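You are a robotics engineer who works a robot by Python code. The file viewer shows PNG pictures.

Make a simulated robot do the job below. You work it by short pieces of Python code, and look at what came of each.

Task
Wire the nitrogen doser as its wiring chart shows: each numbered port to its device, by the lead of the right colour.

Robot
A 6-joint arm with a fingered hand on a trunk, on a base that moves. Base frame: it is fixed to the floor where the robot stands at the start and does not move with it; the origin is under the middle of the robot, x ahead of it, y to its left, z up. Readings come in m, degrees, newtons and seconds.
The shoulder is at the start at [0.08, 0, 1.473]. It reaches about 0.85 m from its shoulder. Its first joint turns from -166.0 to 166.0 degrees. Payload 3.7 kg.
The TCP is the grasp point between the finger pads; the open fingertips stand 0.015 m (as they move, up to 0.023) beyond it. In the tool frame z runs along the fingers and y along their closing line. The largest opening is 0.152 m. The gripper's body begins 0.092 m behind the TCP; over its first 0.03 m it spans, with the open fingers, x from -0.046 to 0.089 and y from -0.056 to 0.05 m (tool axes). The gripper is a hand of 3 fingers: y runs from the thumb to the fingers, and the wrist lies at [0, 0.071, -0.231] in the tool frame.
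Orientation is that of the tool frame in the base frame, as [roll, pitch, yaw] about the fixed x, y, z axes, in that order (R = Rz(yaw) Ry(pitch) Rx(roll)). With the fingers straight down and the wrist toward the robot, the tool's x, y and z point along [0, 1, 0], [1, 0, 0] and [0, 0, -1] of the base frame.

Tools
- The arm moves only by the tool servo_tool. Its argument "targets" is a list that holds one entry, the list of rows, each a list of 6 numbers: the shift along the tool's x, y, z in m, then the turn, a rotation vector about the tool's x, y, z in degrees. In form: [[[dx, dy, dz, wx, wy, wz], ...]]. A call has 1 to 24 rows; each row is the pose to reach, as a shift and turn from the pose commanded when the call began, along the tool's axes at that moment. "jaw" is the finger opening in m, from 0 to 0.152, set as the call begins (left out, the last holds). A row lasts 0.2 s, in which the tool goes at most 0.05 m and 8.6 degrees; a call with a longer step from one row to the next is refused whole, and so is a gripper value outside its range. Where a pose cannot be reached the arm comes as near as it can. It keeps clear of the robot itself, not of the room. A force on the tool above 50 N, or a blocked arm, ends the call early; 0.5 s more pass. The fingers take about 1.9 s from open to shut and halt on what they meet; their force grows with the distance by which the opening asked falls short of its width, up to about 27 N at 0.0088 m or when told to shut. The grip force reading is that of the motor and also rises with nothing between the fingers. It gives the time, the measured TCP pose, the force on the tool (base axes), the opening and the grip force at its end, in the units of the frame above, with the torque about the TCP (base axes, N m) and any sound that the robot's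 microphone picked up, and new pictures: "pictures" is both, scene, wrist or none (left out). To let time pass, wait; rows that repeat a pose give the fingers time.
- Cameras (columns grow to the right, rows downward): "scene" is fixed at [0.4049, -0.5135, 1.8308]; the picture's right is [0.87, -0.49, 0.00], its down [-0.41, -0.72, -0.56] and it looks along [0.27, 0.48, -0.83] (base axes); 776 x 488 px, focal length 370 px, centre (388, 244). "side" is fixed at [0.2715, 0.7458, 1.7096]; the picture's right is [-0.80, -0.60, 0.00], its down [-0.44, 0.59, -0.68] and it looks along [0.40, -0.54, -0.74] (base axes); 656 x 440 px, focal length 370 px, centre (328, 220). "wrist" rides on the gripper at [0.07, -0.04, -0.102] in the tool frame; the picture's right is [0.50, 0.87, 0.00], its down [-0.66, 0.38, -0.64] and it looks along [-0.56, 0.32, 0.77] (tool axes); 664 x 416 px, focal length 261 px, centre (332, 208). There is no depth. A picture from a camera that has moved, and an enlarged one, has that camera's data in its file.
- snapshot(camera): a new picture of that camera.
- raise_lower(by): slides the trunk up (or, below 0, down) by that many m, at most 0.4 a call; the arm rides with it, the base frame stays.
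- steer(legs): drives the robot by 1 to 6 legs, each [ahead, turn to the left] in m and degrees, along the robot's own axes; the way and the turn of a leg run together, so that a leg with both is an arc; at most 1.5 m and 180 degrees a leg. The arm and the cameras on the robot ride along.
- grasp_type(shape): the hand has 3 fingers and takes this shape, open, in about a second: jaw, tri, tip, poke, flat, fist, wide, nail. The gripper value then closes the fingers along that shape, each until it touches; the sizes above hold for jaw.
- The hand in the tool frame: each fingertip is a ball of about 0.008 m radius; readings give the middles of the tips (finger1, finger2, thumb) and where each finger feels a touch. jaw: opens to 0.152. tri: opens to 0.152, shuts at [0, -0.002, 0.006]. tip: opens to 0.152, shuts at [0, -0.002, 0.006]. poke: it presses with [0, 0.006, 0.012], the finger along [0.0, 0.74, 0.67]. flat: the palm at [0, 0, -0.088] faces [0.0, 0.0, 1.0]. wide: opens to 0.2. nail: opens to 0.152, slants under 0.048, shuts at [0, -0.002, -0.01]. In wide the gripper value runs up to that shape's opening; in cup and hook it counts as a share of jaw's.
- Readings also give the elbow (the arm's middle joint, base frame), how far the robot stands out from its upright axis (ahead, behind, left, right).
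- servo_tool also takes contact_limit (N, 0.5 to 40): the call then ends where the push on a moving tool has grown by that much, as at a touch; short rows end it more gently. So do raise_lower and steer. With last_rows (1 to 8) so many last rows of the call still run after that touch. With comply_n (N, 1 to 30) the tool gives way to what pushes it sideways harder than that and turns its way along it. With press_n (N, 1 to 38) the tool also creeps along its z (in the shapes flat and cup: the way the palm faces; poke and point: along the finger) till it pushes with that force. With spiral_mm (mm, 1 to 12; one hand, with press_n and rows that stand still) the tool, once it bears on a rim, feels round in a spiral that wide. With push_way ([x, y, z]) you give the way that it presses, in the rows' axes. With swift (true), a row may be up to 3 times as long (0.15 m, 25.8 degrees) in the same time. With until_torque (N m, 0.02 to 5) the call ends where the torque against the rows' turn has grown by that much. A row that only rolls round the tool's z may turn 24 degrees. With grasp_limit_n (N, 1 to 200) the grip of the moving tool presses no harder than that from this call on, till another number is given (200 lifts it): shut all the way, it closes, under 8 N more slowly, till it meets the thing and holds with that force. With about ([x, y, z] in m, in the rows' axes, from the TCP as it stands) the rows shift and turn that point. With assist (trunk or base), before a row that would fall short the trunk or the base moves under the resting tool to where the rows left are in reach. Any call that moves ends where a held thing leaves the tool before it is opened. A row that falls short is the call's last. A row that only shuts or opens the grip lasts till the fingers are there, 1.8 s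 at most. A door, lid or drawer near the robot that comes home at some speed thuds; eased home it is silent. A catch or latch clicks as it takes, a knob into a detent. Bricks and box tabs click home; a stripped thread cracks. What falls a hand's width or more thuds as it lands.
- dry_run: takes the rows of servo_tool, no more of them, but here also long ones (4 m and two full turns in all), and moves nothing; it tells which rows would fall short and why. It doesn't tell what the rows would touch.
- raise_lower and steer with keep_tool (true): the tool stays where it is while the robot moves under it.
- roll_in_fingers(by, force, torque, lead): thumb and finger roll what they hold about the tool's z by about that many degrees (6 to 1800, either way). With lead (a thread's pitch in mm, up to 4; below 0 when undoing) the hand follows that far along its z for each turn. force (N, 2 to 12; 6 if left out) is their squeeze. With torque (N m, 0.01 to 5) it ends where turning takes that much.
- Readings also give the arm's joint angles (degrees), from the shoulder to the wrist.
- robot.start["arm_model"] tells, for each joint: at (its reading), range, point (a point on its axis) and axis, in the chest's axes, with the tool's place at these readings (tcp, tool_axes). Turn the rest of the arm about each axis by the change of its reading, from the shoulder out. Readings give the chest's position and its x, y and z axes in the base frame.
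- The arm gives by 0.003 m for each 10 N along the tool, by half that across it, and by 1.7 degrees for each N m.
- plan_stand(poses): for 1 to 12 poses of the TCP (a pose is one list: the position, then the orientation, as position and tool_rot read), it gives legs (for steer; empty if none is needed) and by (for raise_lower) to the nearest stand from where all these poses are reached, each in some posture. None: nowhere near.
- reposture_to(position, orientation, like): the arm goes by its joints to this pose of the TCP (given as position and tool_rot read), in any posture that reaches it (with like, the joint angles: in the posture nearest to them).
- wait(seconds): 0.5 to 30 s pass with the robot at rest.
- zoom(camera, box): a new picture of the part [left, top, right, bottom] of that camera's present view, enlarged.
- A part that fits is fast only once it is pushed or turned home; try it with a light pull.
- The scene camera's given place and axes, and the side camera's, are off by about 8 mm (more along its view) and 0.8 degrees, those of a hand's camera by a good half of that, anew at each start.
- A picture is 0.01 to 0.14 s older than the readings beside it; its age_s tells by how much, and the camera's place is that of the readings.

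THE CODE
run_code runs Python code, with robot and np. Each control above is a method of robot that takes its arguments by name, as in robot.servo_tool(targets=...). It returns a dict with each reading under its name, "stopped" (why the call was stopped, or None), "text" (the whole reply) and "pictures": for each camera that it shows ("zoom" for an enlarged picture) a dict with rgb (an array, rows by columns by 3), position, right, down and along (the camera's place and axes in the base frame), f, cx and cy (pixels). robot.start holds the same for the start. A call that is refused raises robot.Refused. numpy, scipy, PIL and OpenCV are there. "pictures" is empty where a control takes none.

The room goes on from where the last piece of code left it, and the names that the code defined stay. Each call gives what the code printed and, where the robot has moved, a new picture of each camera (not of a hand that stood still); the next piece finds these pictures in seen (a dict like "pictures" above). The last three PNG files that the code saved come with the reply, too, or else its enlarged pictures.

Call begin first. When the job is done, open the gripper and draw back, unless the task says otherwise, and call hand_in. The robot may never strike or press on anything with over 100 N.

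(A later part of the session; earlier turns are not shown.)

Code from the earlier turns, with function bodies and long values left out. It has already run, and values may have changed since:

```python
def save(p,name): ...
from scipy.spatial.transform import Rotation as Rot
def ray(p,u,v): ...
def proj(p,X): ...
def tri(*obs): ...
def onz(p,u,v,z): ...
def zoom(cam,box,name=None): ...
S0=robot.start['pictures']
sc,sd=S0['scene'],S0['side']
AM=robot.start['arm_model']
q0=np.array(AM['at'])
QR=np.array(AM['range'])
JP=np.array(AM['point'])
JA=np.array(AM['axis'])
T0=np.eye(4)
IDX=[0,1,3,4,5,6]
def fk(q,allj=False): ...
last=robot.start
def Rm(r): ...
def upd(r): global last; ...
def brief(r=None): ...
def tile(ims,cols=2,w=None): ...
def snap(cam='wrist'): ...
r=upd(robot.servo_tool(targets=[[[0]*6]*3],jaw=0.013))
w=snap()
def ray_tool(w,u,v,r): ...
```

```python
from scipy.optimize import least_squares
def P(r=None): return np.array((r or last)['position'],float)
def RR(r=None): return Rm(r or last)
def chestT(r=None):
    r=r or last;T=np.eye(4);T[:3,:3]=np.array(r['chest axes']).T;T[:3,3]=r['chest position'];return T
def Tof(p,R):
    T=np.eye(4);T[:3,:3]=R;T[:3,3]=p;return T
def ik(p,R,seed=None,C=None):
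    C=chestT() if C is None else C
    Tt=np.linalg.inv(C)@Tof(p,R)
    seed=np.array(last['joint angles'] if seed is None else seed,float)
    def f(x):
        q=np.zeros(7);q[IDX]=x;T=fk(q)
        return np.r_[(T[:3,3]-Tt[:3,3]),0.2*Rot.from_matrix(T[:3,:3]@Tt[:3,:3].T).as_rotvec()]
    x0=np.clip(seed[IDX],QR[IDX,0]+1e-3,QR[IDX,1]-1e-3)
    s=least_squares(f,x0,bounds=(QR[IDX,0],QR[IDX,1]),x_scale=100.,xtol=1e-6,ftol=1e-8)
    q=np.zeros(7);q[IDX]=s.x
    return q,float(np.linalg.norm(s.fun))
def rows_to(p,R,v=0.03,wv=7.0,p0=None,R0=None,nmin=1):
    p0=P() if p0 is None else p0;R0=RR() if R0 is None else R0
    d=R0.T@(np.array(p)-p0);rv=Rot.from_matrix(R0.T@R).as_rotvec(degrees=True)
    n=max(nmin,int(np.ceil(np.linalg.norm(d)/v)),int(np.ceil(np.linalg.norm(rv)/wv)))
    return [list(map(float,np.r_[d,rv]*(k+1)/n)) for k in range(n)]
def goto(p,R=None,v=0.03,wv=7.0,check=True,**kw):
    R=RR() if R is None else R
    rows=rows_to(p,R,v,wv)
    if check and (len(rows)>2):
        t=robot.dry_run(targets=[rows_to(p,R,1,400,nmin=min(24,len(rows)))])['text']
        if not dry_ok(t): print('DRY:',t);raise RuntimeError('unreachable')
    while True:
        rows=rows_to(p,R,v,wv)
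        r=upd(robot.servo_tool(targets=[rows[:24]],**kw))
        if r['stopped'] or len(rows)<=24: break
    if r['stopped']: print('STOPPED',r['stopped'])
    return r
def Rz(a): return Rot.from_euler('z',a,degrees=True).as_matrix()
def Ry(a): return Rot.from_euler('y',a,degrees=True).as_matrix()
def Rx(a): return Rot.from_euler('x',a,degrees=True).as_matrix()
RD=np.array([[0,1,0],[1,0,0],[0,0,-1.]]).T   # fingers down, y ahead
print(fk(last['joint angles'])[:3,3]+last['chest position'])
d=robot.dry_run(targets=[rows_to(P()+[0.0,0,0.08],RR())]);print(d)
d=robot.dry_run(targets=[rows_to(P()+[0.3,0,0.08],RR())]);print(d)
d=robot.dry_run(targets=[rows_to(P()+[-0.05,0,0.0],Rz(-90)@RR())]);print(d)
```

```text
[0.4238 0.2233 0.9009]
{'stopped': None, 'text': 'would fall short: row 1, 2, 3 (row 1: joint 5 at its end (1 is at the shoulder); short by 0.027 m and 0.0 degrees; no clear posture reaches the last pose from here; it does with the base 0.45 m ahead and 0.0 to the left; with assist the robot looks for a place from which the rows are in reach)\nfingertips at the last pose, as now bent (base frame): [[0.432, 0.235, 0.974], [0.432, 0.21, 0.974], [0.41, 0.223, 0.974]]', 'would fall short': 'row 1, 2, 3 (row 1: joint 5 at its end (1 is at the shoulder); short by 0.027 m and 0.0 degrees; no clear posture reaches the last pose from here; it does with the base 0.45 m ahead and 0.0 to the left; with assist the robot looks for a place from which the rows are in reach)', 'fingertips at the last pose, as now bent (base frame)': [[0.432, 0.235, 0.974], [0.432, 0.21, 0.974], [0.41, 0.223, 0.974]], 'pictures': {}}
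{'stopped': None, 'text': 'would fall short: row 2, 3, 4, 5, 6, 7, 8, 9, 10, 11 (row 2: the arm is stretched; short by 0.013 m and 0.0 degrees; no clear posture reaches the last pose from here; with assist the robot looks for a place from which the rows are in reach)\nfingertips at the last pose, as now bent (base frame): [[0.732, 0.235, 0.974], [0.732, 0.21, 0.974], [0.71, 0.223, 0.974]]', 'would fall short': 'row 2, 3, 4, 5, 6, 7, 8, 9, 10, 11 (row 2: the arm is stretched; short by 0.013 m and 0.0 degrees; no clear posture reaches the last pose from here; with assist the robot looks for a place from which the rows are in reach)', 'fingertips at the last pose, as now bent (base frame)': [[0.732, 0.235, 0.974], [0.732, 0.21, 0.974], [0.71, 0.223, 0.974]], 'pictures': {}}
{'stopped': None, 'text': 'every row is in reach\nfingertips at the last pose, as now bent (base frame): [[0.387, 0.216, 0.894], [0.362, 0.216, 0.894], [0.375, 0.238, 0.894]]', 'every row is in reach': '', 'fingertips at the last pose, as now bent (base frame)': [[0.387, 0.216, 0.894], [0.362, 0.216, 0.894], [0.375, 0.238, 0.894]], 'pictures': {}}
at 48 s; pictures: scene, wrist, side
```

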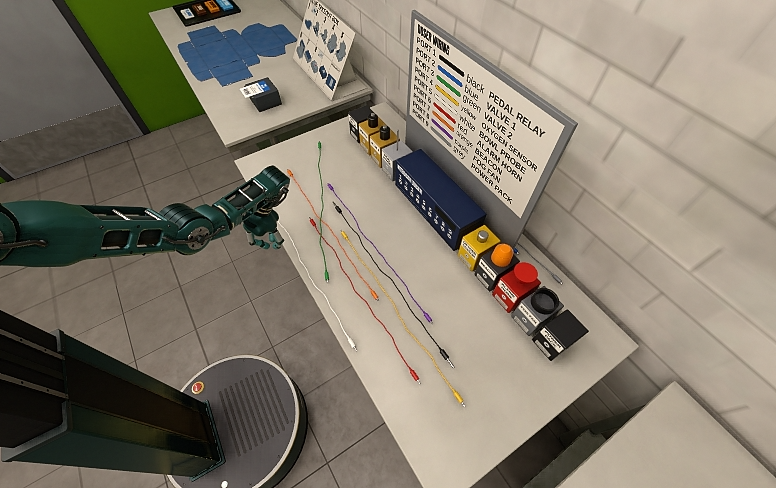

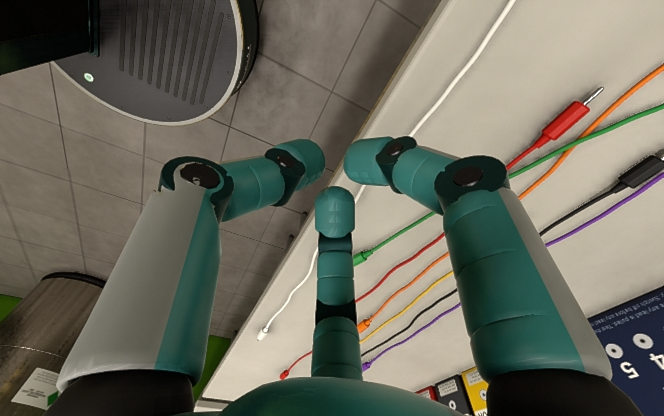

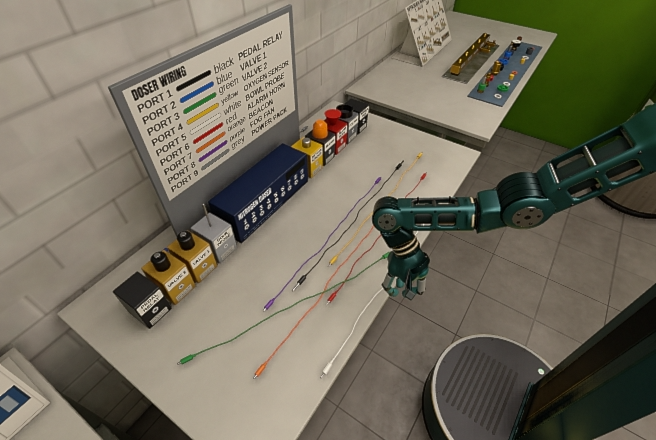

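```python
def dry_ok(t): return t.startswith('every row is in reach')
for pp,Rt in [([0.28,0.25,0.86],Rz(60)@RD@Rx(-15)),([0.28,0.25,0.86],Rz(60)@RD),([0.30,0.28,0.86],Rz(60)@RD@Rx(15))]:
    print(ik(np.array(pp),Rt), robot.dry_run(targets=[rows_to(np.array(pp),Rt)])['text'][:200])
```

```text
(array([ -51.2974,    5.5888,    0.    ,   84.0512,   -4.0222, -114.3347,   -9.5641]), 3.9303497536816564e-11) would fall short: row 1, 2, 3, 4, 5, 6, 7, 8, 9 (row 1: joint 5 at its end (1 is at the shoulder); short by 0.014 m and 6.0 degrees; another posture of the arm reaches the last pose; with assist the r
(array([ -52.4856,   21.287 ,    0.    ,   54.269 ,   -5.3858, -115.    ,   -8.4096]), 0.024071822778577875) would fall short: row 1, 2, 3, 4, 5, 6, 7, 8, 9 (row 1: joint 5 at its end (1 is at the shoulder); short by 0.014 m and 5.0 degrees; no clear posture reaches the last pose from here; it does with the 
(array([ -53.7905,   43.6287,    0.    ,   13.5136,   -5.3985, -108.1112,   -5.4728]), 0.017335718990691525) would fall short: row 6, 7, 8, 9 (row 6: the arm is stretched; short by 0.016 m and 7.0 degrees; no clear posture reaches the last pose from here; it does with the tool turned by [26.0, -15.0, 0.0] de
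at 48 s; pictures: scene, wrist, side
```

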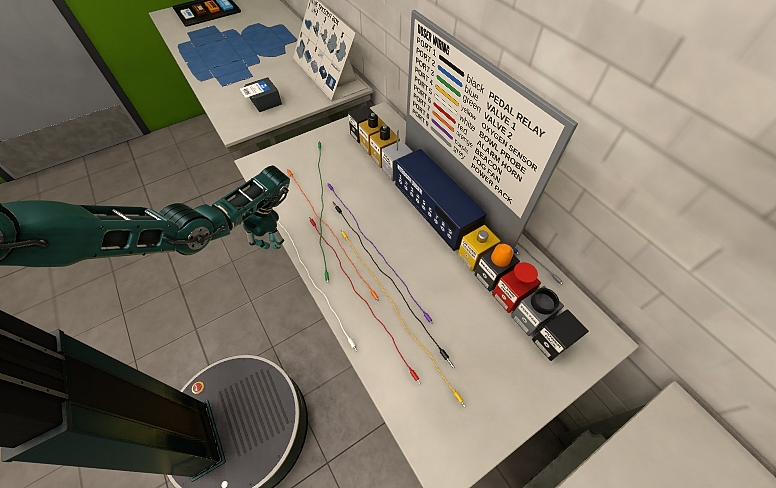

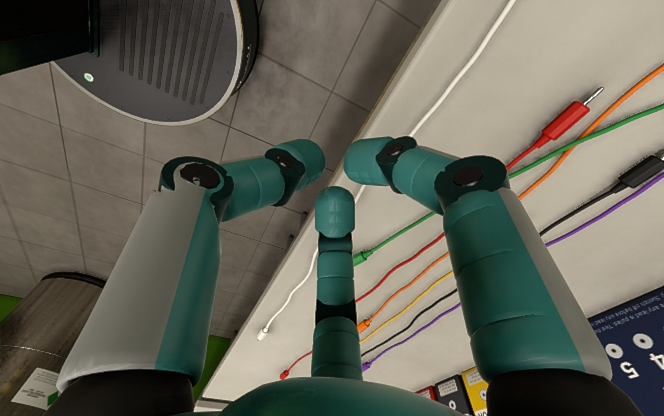

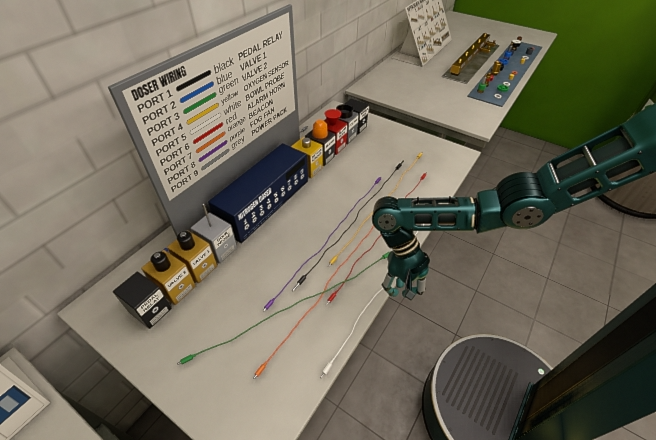

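```python
JAn=np.array([a/np.linalg.norm(a) if np.linalg.norm(a)>0 else a for a in JA])
KK=[np.array([[0,-a[2],a[1]],[a[2],0,-a[0]],[-a[1],a[0],0]]) for a in JAn];K2=[k@k for k in KK]
I3=np.eye(3)
def fk(q,allj=False):
    R=I3;t=np.zeros(3);pts=[];axs=[]
    for i in IDX:
        th=np.radians(q[i]-q0[i]);E=I3+np.sin(th)*KK[i]+(1-np.cos(th))*K2[i]
        pts.append(R@JP[i]+t);axs.append(R@JAn[i])
        t=R@(JP[i]-E@JP[i])+t;R=R@E
    T=np.eye(4);T[:3,:3]=R@T0[:3,:3];T[:3,3]=R@T0[:3,3]+t
    return (T,np.array(pts),np.array(axs)) if allj else T
def rotvec(R):
    c=np.clip((np.trace(R)-1)/2,-1,1);th=np.arccos(c)
    v=np.array([R[2,1]-R[1,2],R[0,2]-R[2,0],R[1,0]-R[0,1]])/2
    s=np.linalg.norm(v)
    if s<1e-6: return v if c>0 else Rot.from_matrix(R).as_rotvec()
    return v/s*th
def ik(p,R,seed=None,C=None,it=60):
    C=chestT() if C is None else C
    Tt=np.linalg.inv(C)@Tof(p,R)
    q=np.array(last['joint angles'] if seed is None else seed,float)
    for k in range(it):
        T,pts,axs=fk(q,True)
        e=np.r_[Tt[:3,3]-T[:3,3],0.2*rotvec(Tt[:3,:3]@T[:3,:3].T)]
        n=np.linalg.norm(e)
        if n<2e-5: break
        J=np.r_[np.cross(axs,T[:3,3]-pts).T,0.2*axs.T]
        dq=np.degrees(J.T@np.linalg.solve(J@J.T+(1e-6+0.02*n*n+1e-3*n)*np.eye(6),e))
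        m=np.abs(dq).max()
        if m>25:dq*=25/m
        q[IDX]=np.clip(q[IDX]+dq,QR[IDX,0],QR[IDX,1])
    return q,float(n)
def margin(q): return float(np.min(np.minimum(q[IDX]-QR[IDX,0],QR[IDX,1]-q[IDX])))
def ik_all(p,R,C=None):
    C=chestT() if C is None else C
    w=np.linalg.inv(C)@np.r_[np.array(p)+R@np.array([0,0.071,-0.231]),1]
    q1=-np.degrees(np.arctan2(w[1],w[0]-0.08));out=[]
    for q5,q6,q7 in [(0,-60,0),(90,-60,90),(-90,-60,-90),(90,-60,-90),(-90,-60,90),(0,30,0),(90,30,90),(-90,30,-90),(90,30,-90),(-90,30,90),(140,-60,0),(-140,-60,0)]:
        q,e=ik(p,R,[q1,20,0,70,q5,q6,q7],C,it=40)
        if e<1e-4 and not any(np.abs(q-o).max()<2 for o in out): out.append(q)
    return out
# table frame: u toward the wall, v to the left
TYAW=3.0;TO=np.array([0.925,0.14,0.79])
def toT(X): return (np.array(X)-TO)@Rz(TYAW)
def frT(U): return np.array(U)@Rz(TYAW).T+TO
BOX={'table':([-0.49,-0.72,-0.04],[0.235,0.68,0.0]),'doser':([0,-0.18,0],[0.13,0.18,0.135]),'devL':([0,0.18,0],[0.1,0.54,0.18]),'devR':([0,-0.62,0],[0.1,-0.18,0.18]),'chart':([0.13,-0.3,0],[0.16,0.3,0.62]),'wall':([0.25,-2,-1],[0.5,2,2])}
def boxd(U,b):
    lo,hi=np.array(b[0]),np.array(b[1]);d=np.maximum(lo-U,U-hi)
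    return np.linalg.norm(np.maximum(d,0),axis=-1)+np.minimum(d.max(-1),0)
def handpts(w=0.013):
    pts=[];rt=0.008+w*0.5
    for a in (30,150,270):
        e=np.array([np.cos(np.radians(a)),np.sin(np.radians(a)),0]);z=np.array([0,0,1.])
        tip=e*rt+z*0.006;kn=e*(0.0545+0.2*(w-0.013))-z*0.031;b=e*0.04-z*0.1
        pts+=[(tip,0.008),((tip+kn)/2,0.009),(kn,0.011),((kn+b)/2,0.011),(b,0.016),(b-z*0.025,0.016)]
    pts+=[(np.array([0,0,-0.125]),0.04),(np.array([0.074,-0.042,-0.108]),0.018),(np.array([0,0.026,-0.177]),0.04)]
    return np.array([p for p,r in pts]),np.array([r for p,r in pts])
def spheres(q,C,w=0.013):
    T,pts,axs=fk(q,True);hp,hr=handpts(w)
    S=[hp@T[:3,:3].T+T[:3,3]];Rr=[hr]
    sh,el,wr=pts[1],pts[2],pts[4]
    for a,b,r in [(sh,el,0.07),(el,wr,0.055)]:
        S.append(np.linspace(a,b,6));Rr.append(np.full(6,r))
    S=np.vstack(S);return S@C[:3,:3].T+C[:3,3],np.concatenate(Rr)
def clear(q,C=None,w=0.013,skip_tips=False):
    C=chestT() if C is None else C
    S,r=spheres(q,C,w);U=toT(S);best=(9,None,None)
    for n,b in BOX.items():
        d=boxd(U,b)-r
        if skip_tips: d[[0,1,6,7,12,13]]=9
        i=int(d.argmin())
        if d[i]<best[0]: best=(round(float(d[i]),4),n,i)
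    return best
def run_poses(Ts,**kw):
    # Ts: list of 4x4 base-frame poses, each one row
    k=0
    while k<len(Ts):
        T=Tof(P(),RR());rows=[]
        for X in Ts[k:k+24]:
            D=np.linalg.inv(T)@X;rows.append(list(map(float,np.r_[D[:3,3],np.degrees(rotvec(D[:3,:3]))])))
        r=upd(robot.servo_tool(targets=[rows],**kw));k+=24
        if r['stopped']: print('STOPPED',r['stopped']);break
    return r
def qpath(qs,v=0.03,wv=6.0,jv=8.0):
    out=[];qa=np.array(last['joint angles'],float)
    for qb in qs:
        qb=np.array(qb,float);Q=np.linspace(qa,qb,41);F=[fk(x) for x in Q]
        dl=max(np.linalg.norm(F[i+1][:3,3]-F[i][:3,3]) for i in range(40))*40
        da=max(np.degrees(np.linalg.norm(rotvec(F[i+1][:3,:3]@F[i][:3,:3].T))) for i in range(40))*40
        n=int(max(1,np.ceil(dl/v),np.ceil(da/wv),np.ceil(np.abs(qb-qa).max()/jv)))
        out+=list(np.linspace(qa,qb,n+1)[1:]);qa=qb
    return out
def goq(qs,minclear=0.02,v=0.03,wv=6.0,**kw):
    Q=qpath(qs,v,wv);C=chestT()
    cl=min((clear(q,C,max(0.013,last['gripper_width'])) for q in Q),key=lambda c:c[0])
    if cl[0]<minclear: raise RuntimeError('clearance %s'%(cl,))
    off=P()-(C@fk(np.array(last['joint angles'])))[:3,3]
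    Ts=[]
    for k,q in enumerate(Q):
        T=C@fk(q);T[:3,3]+=off*max(0,1-(k+1)/min(len(Q),4));Ts.append(T)
    r=run_poses(Ts,**kw)
    dq=np.abs(np.array(r['joint angles'])-Q[-1]).max()
    if dq>4: print('joint miss',dq,r['text'][:300])
    return r
qq=np.array([-55,0,0,90,-4,-105,-9.])
T=chestT()@fk(qq);print(T,T[:3,:3]@np.array([-.56,.32,.77]))
for dz in (0,0.1,0.2,0.3,0.35):
    C=chestT();C[2,3]-=dz;print(dz,clear(qq,C))
print([clear(q)[0] for q in qpath([qq])])
```

```text
[[-0.896   0.3924  0.2076  0.2685]
 [ 0.443   0.8205  0.3612  0.2686]
 [-0.0286  0.4157 -0.9091  0.8586]
 [ 0.      0.      0.      1.    ]] [ 0.7872  0.2926 -0.551 ]
0 (0.1462, 'table', 8)
0.1 (0.1022, 'table', 8)
0.2 (0.1126, 'table', 8)
0.3 (0.1254, 'table', 32)
0.35 (0.1252, 'table', 32)
[0.0876, 0.0805, 0.0761, 0.0748, 0.0766, 0.0815, 0.089, 0.0986, 0.1095, 0.1206, 0.133, 0.1462]
at 48 s; pictures: none, as the robot has not moved
```

```python
goq([qq]);brief()
upd(robot.servo_tool(targets=[[[0]*6]*2],jaw=0.12))
r=upd(robot.raise_lower(by=-0.33));print(r['text'])
```

```text
t 50.9 p [0.2693 0.2691 0.8613] rot [155.2, 1.9, 153.9] F [-1.0, 0.0, 0.3] M [-0.03, 0.01, 0.02] w 0.013 gf 0.1 q [-55.5, -0.1, 0.0, 90.4, -4.2, -105.2, -8.6] stop None
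t: 57.4
position: [0.2684, 0.269, 0.5301]
tool_rot: [155.3, 1.9, 153.7]
contact_force: [0.1, 0.0, 0.2]
moment: [0.02, 0.0, 0.03]
gripper_width: 0.1171
gripper_force: 0.0
shape: jaw
fingertips: [[0.0594, 0.034, 0.0059], [-0.0595, 0.0347, 0.0064], [0.0004, -0.0692, 0.0062]]
joint angles: [-55.6, 0.0, 0.0, 90.0, -4.1, -104.9, -8.5]
elbow: [0.1, 0.0298, 0.8028]
trunk travel left (down, up): [-0.504, 0.336]
robot x, y, heading: [-0.0023, 0.0, 0.0]
stands out: [0.351, 0.268, 0.339, 0.304]
chest position: [-0.0004, 0.0006, 1.1457]
chest axes: [[1.0, 0.0, 0.0001], [0.0, 1.0, -0.0001], [-0.0001, 0.0001, 1.0]]
at 57 s; pictures: scene, wrist, side
```

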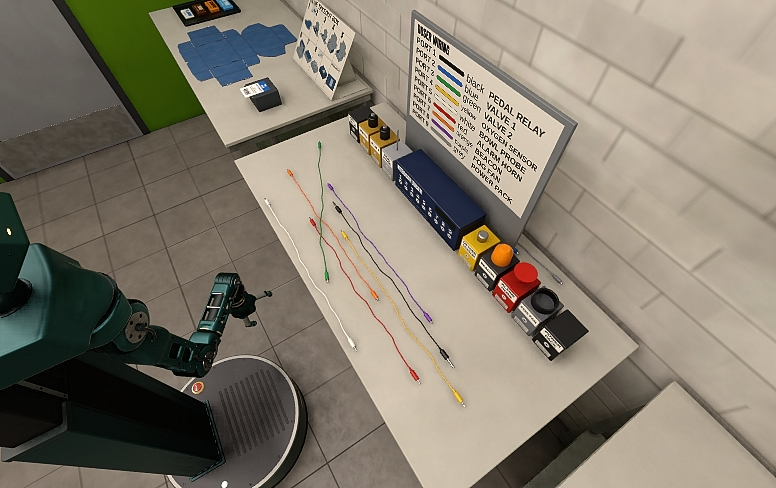

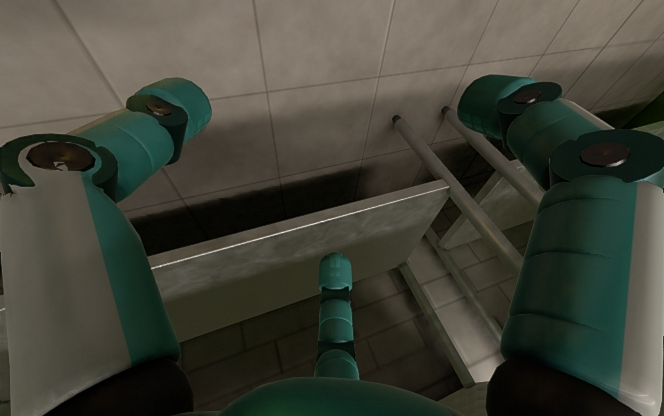

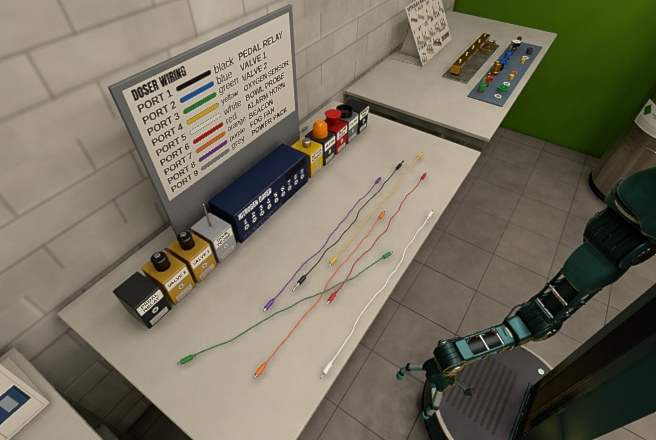

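```python
w=seen['wrist']
foot=onz(w,396,118,0);print('foot',foot,toT(foot))
o,d=ray(w,448,187)
for z in (0.1,0.15,0.2,0.25,0.3): print(z,toT(onz(w,448,187,z)),toT(onz(w,152,268,z)))
wA=w
r=upd(robot.raise_lower(by=0.15));wB=snap()
save(np.ascontiguousarray(tile([wA['rgb'][::-1,::-1],wB['rgb'][::-1,::-1]])),'t.png')
```

```text
foot [0.6287 0.7279 0.    ] [-0.2651  0.6026 -0.79  ]
0.1 [ 0.0579  0.8964 -0.69  ] [ 0.0663 -0.2423 -0.69  ]
0.15 [-0.0223  0.8204 -0.64  ] [-0.0146 -0.2052 -0.64  ]
0.2 [-0.1024  0.7443 -0.59  ] [-0.0956 -0.1682 -0.59  ]
0.25 [-0.1826  0.6682 -0.54  ] [-0.1766 -0.1312 -0.54  ]
0.3 [-0.2627  0.5922 -0.49  ] [-0.2576 -0.0941 -0.49  ]
at 60 s; pictures: scene, wrist, side, t.png
```

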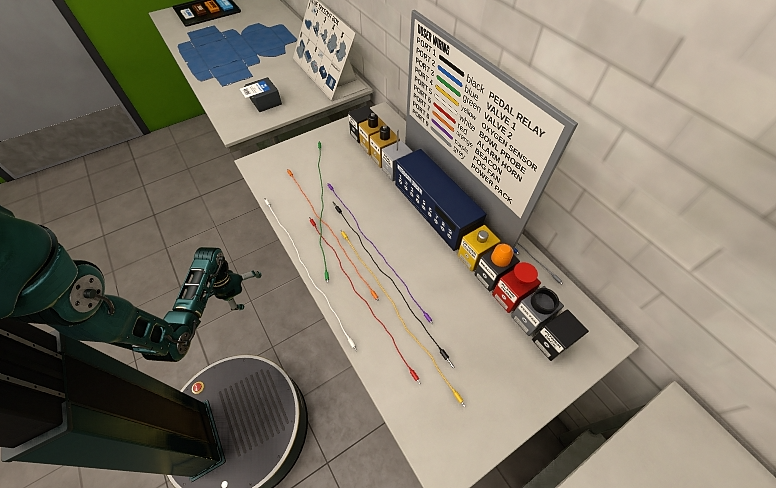

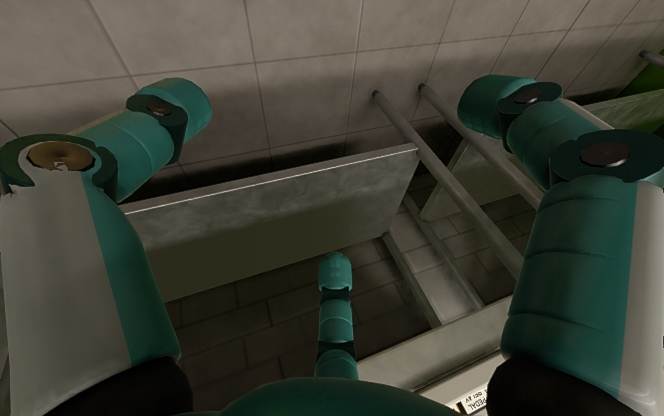

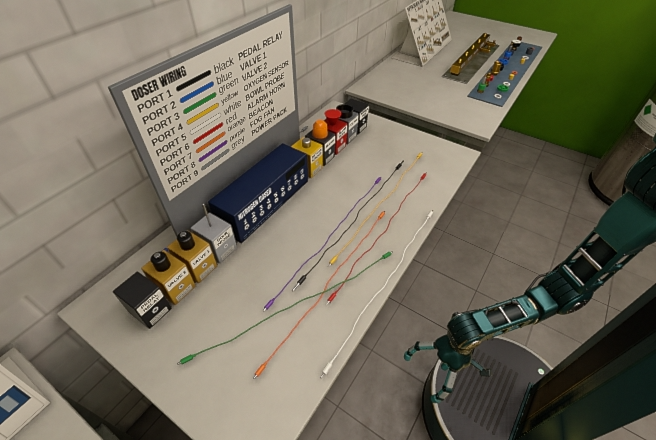

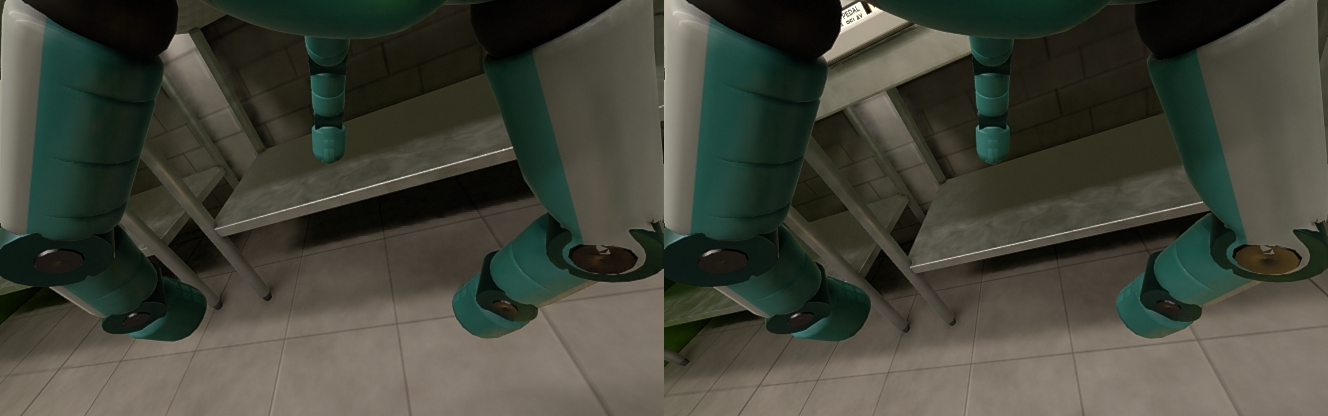

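```python
print('shelf corner',tri((wA,448,187),(wB,418,148)), toT(tri((wA,448,187),(wB,418,148))[0]))
print('shelf lower',toT(tri((wA,441,180),(wB,414,142))[0]))
print('light',tri((S0['wrist'],89,77),(sd,541,372)))
X=tri((S0['wrist'],89,77),(sd,541,372))[0]
for uv in [(305,420),(260,358),(290,462),(207,403),(222,463)]: print(uv,onz(sc,*uv,X[2]))
for uv in [(98,55),(240,50)]: print(uv,onz(S0['wrist'],*uv,X[2]))
r=upd(robot.raise_lower(by=0.18));brief()
print(robot.plan_stand(poses=[[1.13,-0.29,0.80,180,0,-90]]))
```

```text
shelf corner (array([0.6242, 0.7117, 0.3043]), [0.0014, 0.0014]) [-0.2705  0.5867 -0.4857]
shelf lower [-0.2645  0.592  -0.5168]
light (array([-0.0685, -0.1674,  0.2709]), [0.0017, 0.0017])
(305, 420) [ 0.241  -0.1552  0.2709]
(260, 358) [0.1679 0.1598 0.2709]
(290, 462) [ 0.1399 -0.2582  0.2709]
(207, 403) [-0.0712  0.092   0.2709]
(222, 463) [-0.0761 -0.1394  0.2709]
(98, 55) [-0.049  -0.1007  0.2709]
(240, 50) [0.2493 0.0835 0.2709]
t 62.4 p [0.2683 0.27   0.8587] rot [155.2, 1.9, 153.7] F [-0.3, 0.4, 1.0] M [0.01, -0.02, 0.01] w 0.1171 gf 0.1 q [-55.5, -0.1, 0.0, 90.8, -4.1, -105.6, -8.6] stop None
{'stopped': None, 'text': 'legs: [[0.0, -39.8], [0.5858, 0.0], [0.0, 39.8]]\nby: -0.4', 'legs': [[0.0, -39.8], [0.5858, 0.0], [0.0, 39.8]], 'by': -0.4, 'pictures': {}}
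at 62 s; pictures: scene, wrist, side
```

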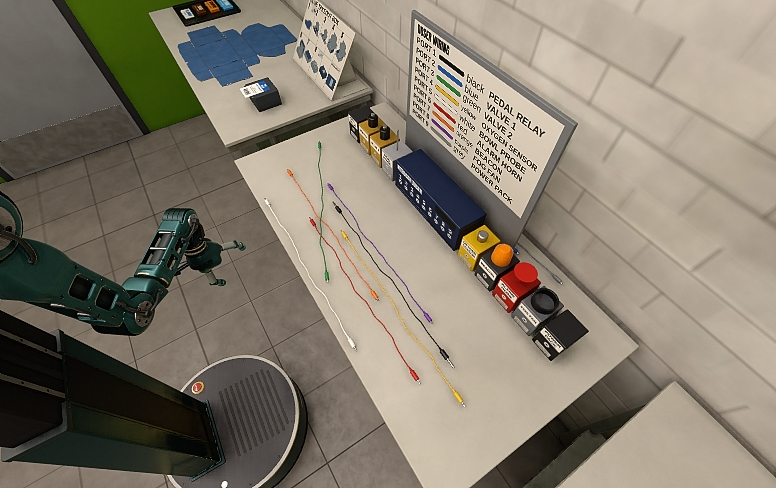

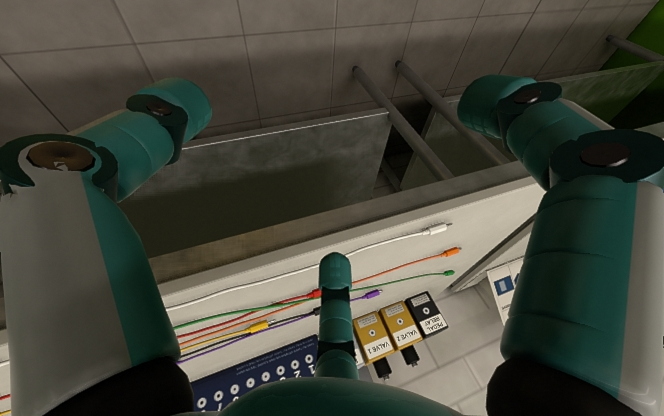

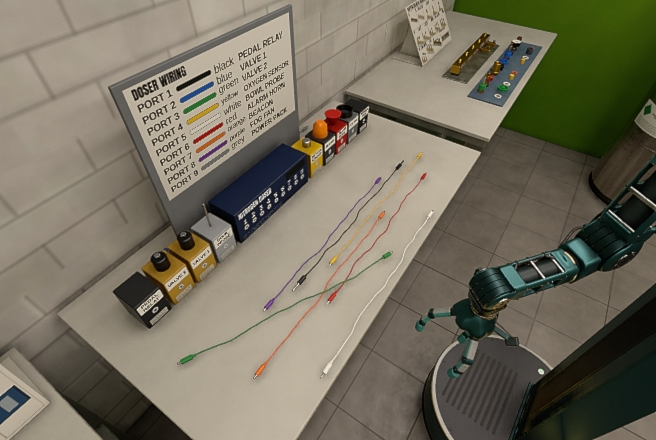

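```python
def Rg(psi,th,phi=30,roll=0): return Rz(psi)@Rx(roll)@Ry(-th)@RD@Rz(90-phi)
def Cof(x,y,h,z): return Tof([x,y,z],Rz(h))
def best_ik(p,R,C):
    s=ik_all(p,R,C);return sorted(s,key=lambda q:-margin(q))
for C in [Cof(0.28,0.1,3,1.35)]:
  for phi in (30,270):
    print('phi',phi)
    for nm,p,psi in [('p1',[0.89,0.284,0.843],3),('p9',[0.905,0.0,0.843],3),('relay',[0.87,0.61,0.843],3),('power',[0.93,-0.41,0.843],3),('blk1',[0.68,0.31,0.8],93),('blk2',[0.707,-0.31,0.8],-87),('purp2',[0.73,-0.19,0.8],-87),('wh',[0.5,-0.14,0.8],-87),('wh1',[0.48,0.47,0.8],93),('mid',[0.7,0.1,0.8],93),('mid',[0.7,0.1,0.8],-87)]:
        print(nm,psi,[np.round(q[IDX]).astype(int).tolist() for q in best_ik(np.array(p),Rg(psi,50,phi),C)])
```

```text
phi 30
p1 3 [[-13, 17, 78, 30, -64, 52]]
p9 3 [[27, 24, 67, 42, -85, 16]]
relay 3 []
power 3 []
blk1 93 []
blk2 -87 [[46, 15, 70, 12, -44, 83]]
purp2 -87 [[29, 6, 83, -5, -47, 108]]
wh -87 [[56, -30, 114, 20, -46, 70], [56, -30, 114, -160, 46, -110]]
wh1 93 [[-46, -2, 92, 42, -97, 3]]
mid 93 []
mid -87 [[-25, 2, 88, -38, -70, 167]]
phi 270
p1 3 [[-26, 11, 67, -112, -28, -65], [-26, 11, 67, 68, 28, 115]]
p9 3 [[23, 10, 70, 114, -25, 64], [23, 10, 70, -66, 25, -116]]
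relay 3 []
power 3 []
blk1 93 [[6, 11, 57, 88, -95, 68]]
blk2 -87 [[33, 26, 34, -108, -62, -55]]
purp2 -87 [[14, 19, 45, -96, -77, -64]]
wh -87 [[13, -23, 92, -95, -78, -68]]
wh1 93 [[-45, -13, 85, 107, -48, 65], [-45, -13, 85, -73, 48, -115]]
mid 93 []
mid -87 [[-31, 29, 27, -72, -115, -52]]
at 62 s; pictures: none, as the robot has not moved
```

```python
s=best_ik(np.array([0.50,0.12,1.05]),Rg(3,50),chestT());print(s)
qm=np.array([-55,20,0,110,0,-100,0.])
Q=qpath([qm,s[0]]);print([clear(q,w=0.12)[0] for q in Q])
goq([qm,s[0]],minclear=0.05);brief()
```

```text
[array([-10.5605,  -1.1831,   0.    , 120.0785,  30.1486, -87.8679,  59.521 ])]
[0.1168, 0.1256, 0.1386, 0.1515, 0.1524, 0.1571, 0.1656, 0.1776, 0.1925, 0.2098, 0.2292, 0.2501, 0.2724, 0.2958, 0.2895, 0.2838, 0.2785, 0.2733, 0.2683, 0.2633, 0.2586, 0.254, 0.2495, 0.2453, 0.2412, 0.2374, 0.2338, 0.2304, 0.2274, 0.2246, 0.2221]
t 69.7 p [0.5006 0.1211 1.0493] rot [149.4, -41.9, 44.6] F [-0.5, 0.2, 0.3] M [0.03, 0.02, 0.02] w 0.1171 gf 0.0 q [-10.6, -1.4, 0.0, 119.9, 30.4, -87.2, 59.5] stop None
at 70 s; pictures: scene, wrist, side
```

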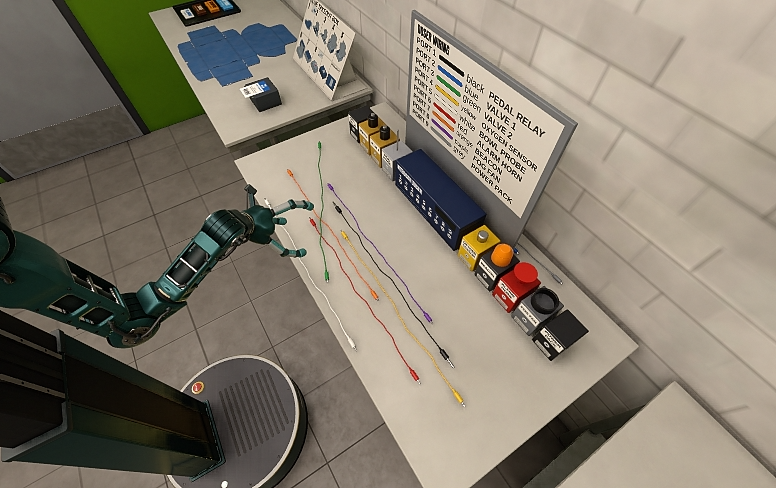

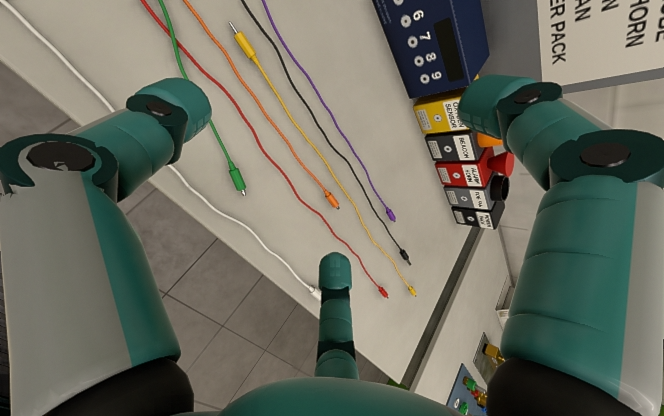

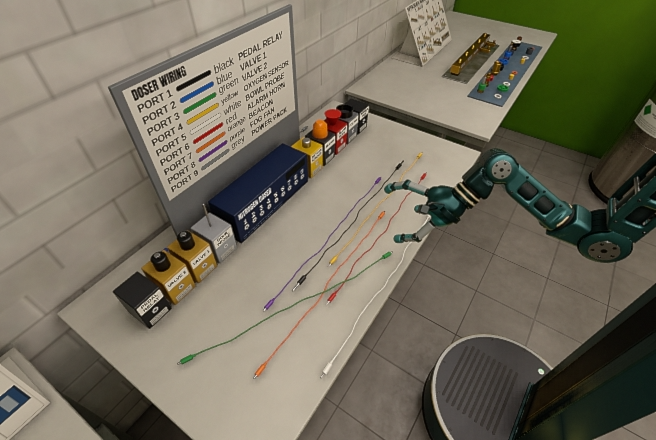

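```python
def base(): return np.array(last['robot x, y, heading'],float)
r=upd(robot.steer(legs=[[0,16],[0.28,0],[0,-13]]));print(r['text'])
r=upd(robot.raise_lower(by=-0.10));brief()
```

```text
t: 73.7
position: [0.7642, 0.2282, 1.0488]
tool_rot: [149.7, -41.8, 47.7]
contact_force: [0.6, -0.5, -0.4]
moment: [-0.02, -0.01, -0.04]
gripper_width: 0.1171
gripper_force: 0.0
shape: jaw
fingertips: [[0.0594, 0.034, 0.0059], [-0.0595, 0.0347, 0.0064], [0.0004, -0.0692, 0.0062]]
joint angles: [-10.6, -1.2, 0.0, 119.9, 30.4, -87.5, 59.6]
elbow: [0.3751, 0.0891, 1.1306]
trunk travel left (down, up): [-0.832, 0.008]
robot x, y, heading: [0.27, 0.0776, 3.2]
stands out: [0.561, 0.268, 0.304, 0.304]
chest position: [0.2714, 0.0786, 1.4701]
chest axes: [[0.9983, 0.0577, -0.0005], [-0.0577, 0.9983, 0.0001], [0.0005, -0.0001, 1.0]]
t 75.5 p [0.763  0.228  0.9512] rot [149.6, -41.8, 47.9] F [-0.1, -0.4, 0.0] M [-0.01, -0.02, 0.0] w 0.1171 gf 0.1 q [-10.6, -1.1, 0.0, 119.9, 30.4, -87.5, 59.7] stop None
at 76 s; pictures: scene, wrist, side
```

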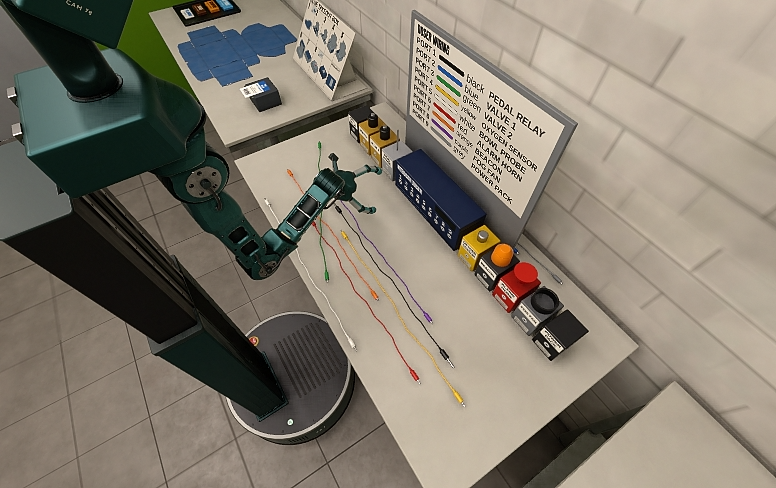

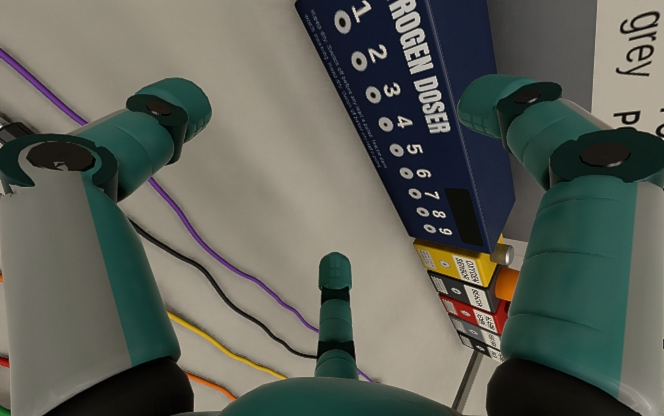

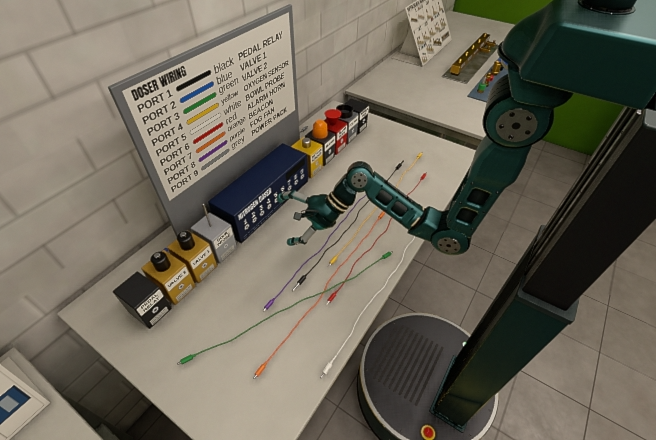

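```python
def pick_q(p,R,C=None,ref=None):
    ref=np.array(last['joint angles']) if ref is None else ref
    q,e=ik(p,R,ref,C)
    if e<1e-4 and margin(q)>1.5: return q
    s=[q for q in ik_all(p,R,C) if margin(q)>1.5]
    if not s: return None
    return min(s,key=lambda q:np.abs(q-ref).max())
def settle(p,R,tol=0.0004,n=2):
    for k in range(n):
        e=np.linalg.norm(P()-p);a=np.degrees(np.linalg.norm(rotvec(RR().T@R)))
        if e<tol and a<0.25: break
        upd(robot.servo_tool(targets=[rows_to(p,R)+rows_to(p,R)[-1:]]))
def gop(p,R,minclear=0.02,**kw):
    q=pick_q(np.array(p),R)
    if q is None: raise RuntimeError('no ik')
    r=goq([q],minclear,**kw)
    if not r['stopped']: settle(np.array(p),R,n=1)
    return last
def hold(t=0.5): return upd(robot.wait(seconds=t))
views=[]
def take(tag=None):
    hold();w=snap();w=dict(w);w['p']=P();w['R']=RR();views.append(w);return w
take()
cands=[([0.82,0.20,0.88],(3,50,30,0)),([0.82,0.10,0.90],(20,45,30,0)),([0.80,0.14,0.90],(-25,50,30,0)),([0.80,0.08,0.92],(3,55,0,0)),([0.80,0.20,0.92],(3,55,60,0)),([0.80,0.12,0.88],(3,65,30,0)),([0.80,0.16,0.93],(3,30,0,0)),([0.80,0.14,0.92],(3,55,-30,0)),([0.80,0.05,0.90],(10,60,-60,0)),([0.78,0.14,0.93],(3,55,100,0))]
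ref=np.array(last['joint angles'])
for p,g in cands:
    q=pick_q(np.array(p),Rg(*g),ref=ref);print(p,g,None if q is None else (np.round(q),clear(q,w=0.12)))
    if q is not None: ref=q
```

```text
[0.82, 0.2, 0.88] (3, 50, 30, 0) (array([ -5.,   4.,   0.,  98.,  32., -75.,  49.]), (0.0455, 'doser', 0))
[0.82, 0.1, 0.9] (20, 45, 30, 0) (array([  17.,   13.,    0.,   94.,   42., -105.,   25.]), (0.0518, 'doser', 0))
[0.8, 0.14, 0.9] (-25, 50, 30, 0) (array([-10.,  -1.,   0., 108.,  13., -67.,  82.]), (0.0721, 'table', 6))
[0.8, 0.08, 0.92] (3, 55, 0, 0) (array([ 21.,  -4.,   0., 106.,  58., -75.,  47.]), (0.0704, 'table', 6))
[0.8, 0.2, 0.92] (3, 55, 60, 0) (array([-11.,   3.,   0., 110.,  15., -91.,  35.]), (0.0703, 'table', 12))
[0.8, 0.12, 0.88] (3, 65, 30, 0) (array([ 11.,  -6.,   0., 100.,  45., -66.,  20.]), (0.0486, 'table', 6))
[0.8, 0.16, 0.93] (3, 30, 0, 0) (array([  3.,   9.,   0., 108.,  41., -90.,  86.]), (0.0677, 'doser', 0))
[0.8, 0.14, 0.92] (3, 55, -30, 0) (array([  7.,  -9.,   0., 106.,  68., -44.,  64.]), (0.0628, 'table', 6))
[0.8, 0.05, 0.9] (10, 60, -60, 0) (array([ 29.,  -6.,   0.,  89., 102., -55.,  52.]), (0.048, 'table', 6))
[0.78, 0.14, 0.93] (3, 55, 100, 0) (array([  -9.,    0.,    0.,  117.,   -9., -103.,   -1.]), (0.0737, 'table', 12))
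at 76 s; pictures: scene, wrist, side
```

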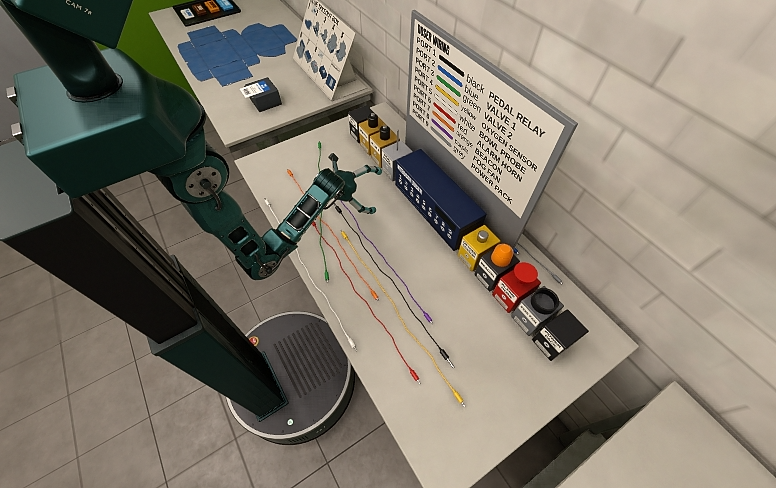

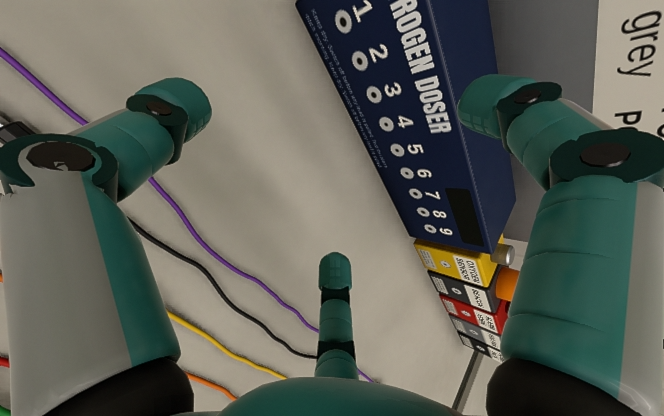

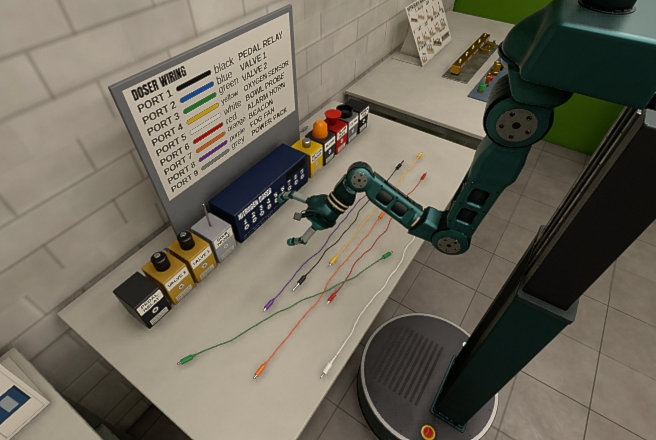

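```python
for p,g in cands:
    gop(np.array(p),Rg(*g),minclear=0.03);take();print(P()-p,np.degrees(rotvec(RR().T@Rg(*g))),last['contact_force'])
save(tile(views[1:],3),'t.png')
```

```text
[-0.0006  0.0009 -0.0004] [0.2977 0.0723 0.1919] [-1.2, 0.0, -0.4]
[-0.0007 -0.0012 -0.0004] [0.193  0.0304 0.0759] [-0.1, 0.2, -0.6]
[ 0.     -0.0005 -0.0013] [-0.2361  0.0255  0.076 ] [0.2, 0.0, 0.2]
[-0.0008  0.0009  0.0016] [ 0.1818  0.2001 -0.0573] [-0.5, -0.5, 0.0]
[ 0.0004  0.0009 -0.0015] [-0.3934  0.0257  0.2088] [0.3, -0.3, -0.1]
[ 0.0001 -0.0004  0.0011] [ 0.1918  0.3685 -0.0571] [-0.4, -0.6, 0.3]
[ 0.0012 -0.0002 -0.0008] [-0.0499 -0.1001 -0.0865] [0.2, -0.6, 0.9]
[-0.0021  0.0009 -0.0009] [ 0.1382  0.0656 -0.0572] [0.5, -0.1, 0.3]
[-0.0002  0.001   0.0001] [-0.1325  0.0507  0.0831] [-0.1, 0.9, -0.8]
[ 0.0003 -0.0006  0.0002] [-0.0832  0.1089  0.1954] [-0.4, 0.4, 0.4]
at 111 s; pictures: scene, wrist, side, t.png
```

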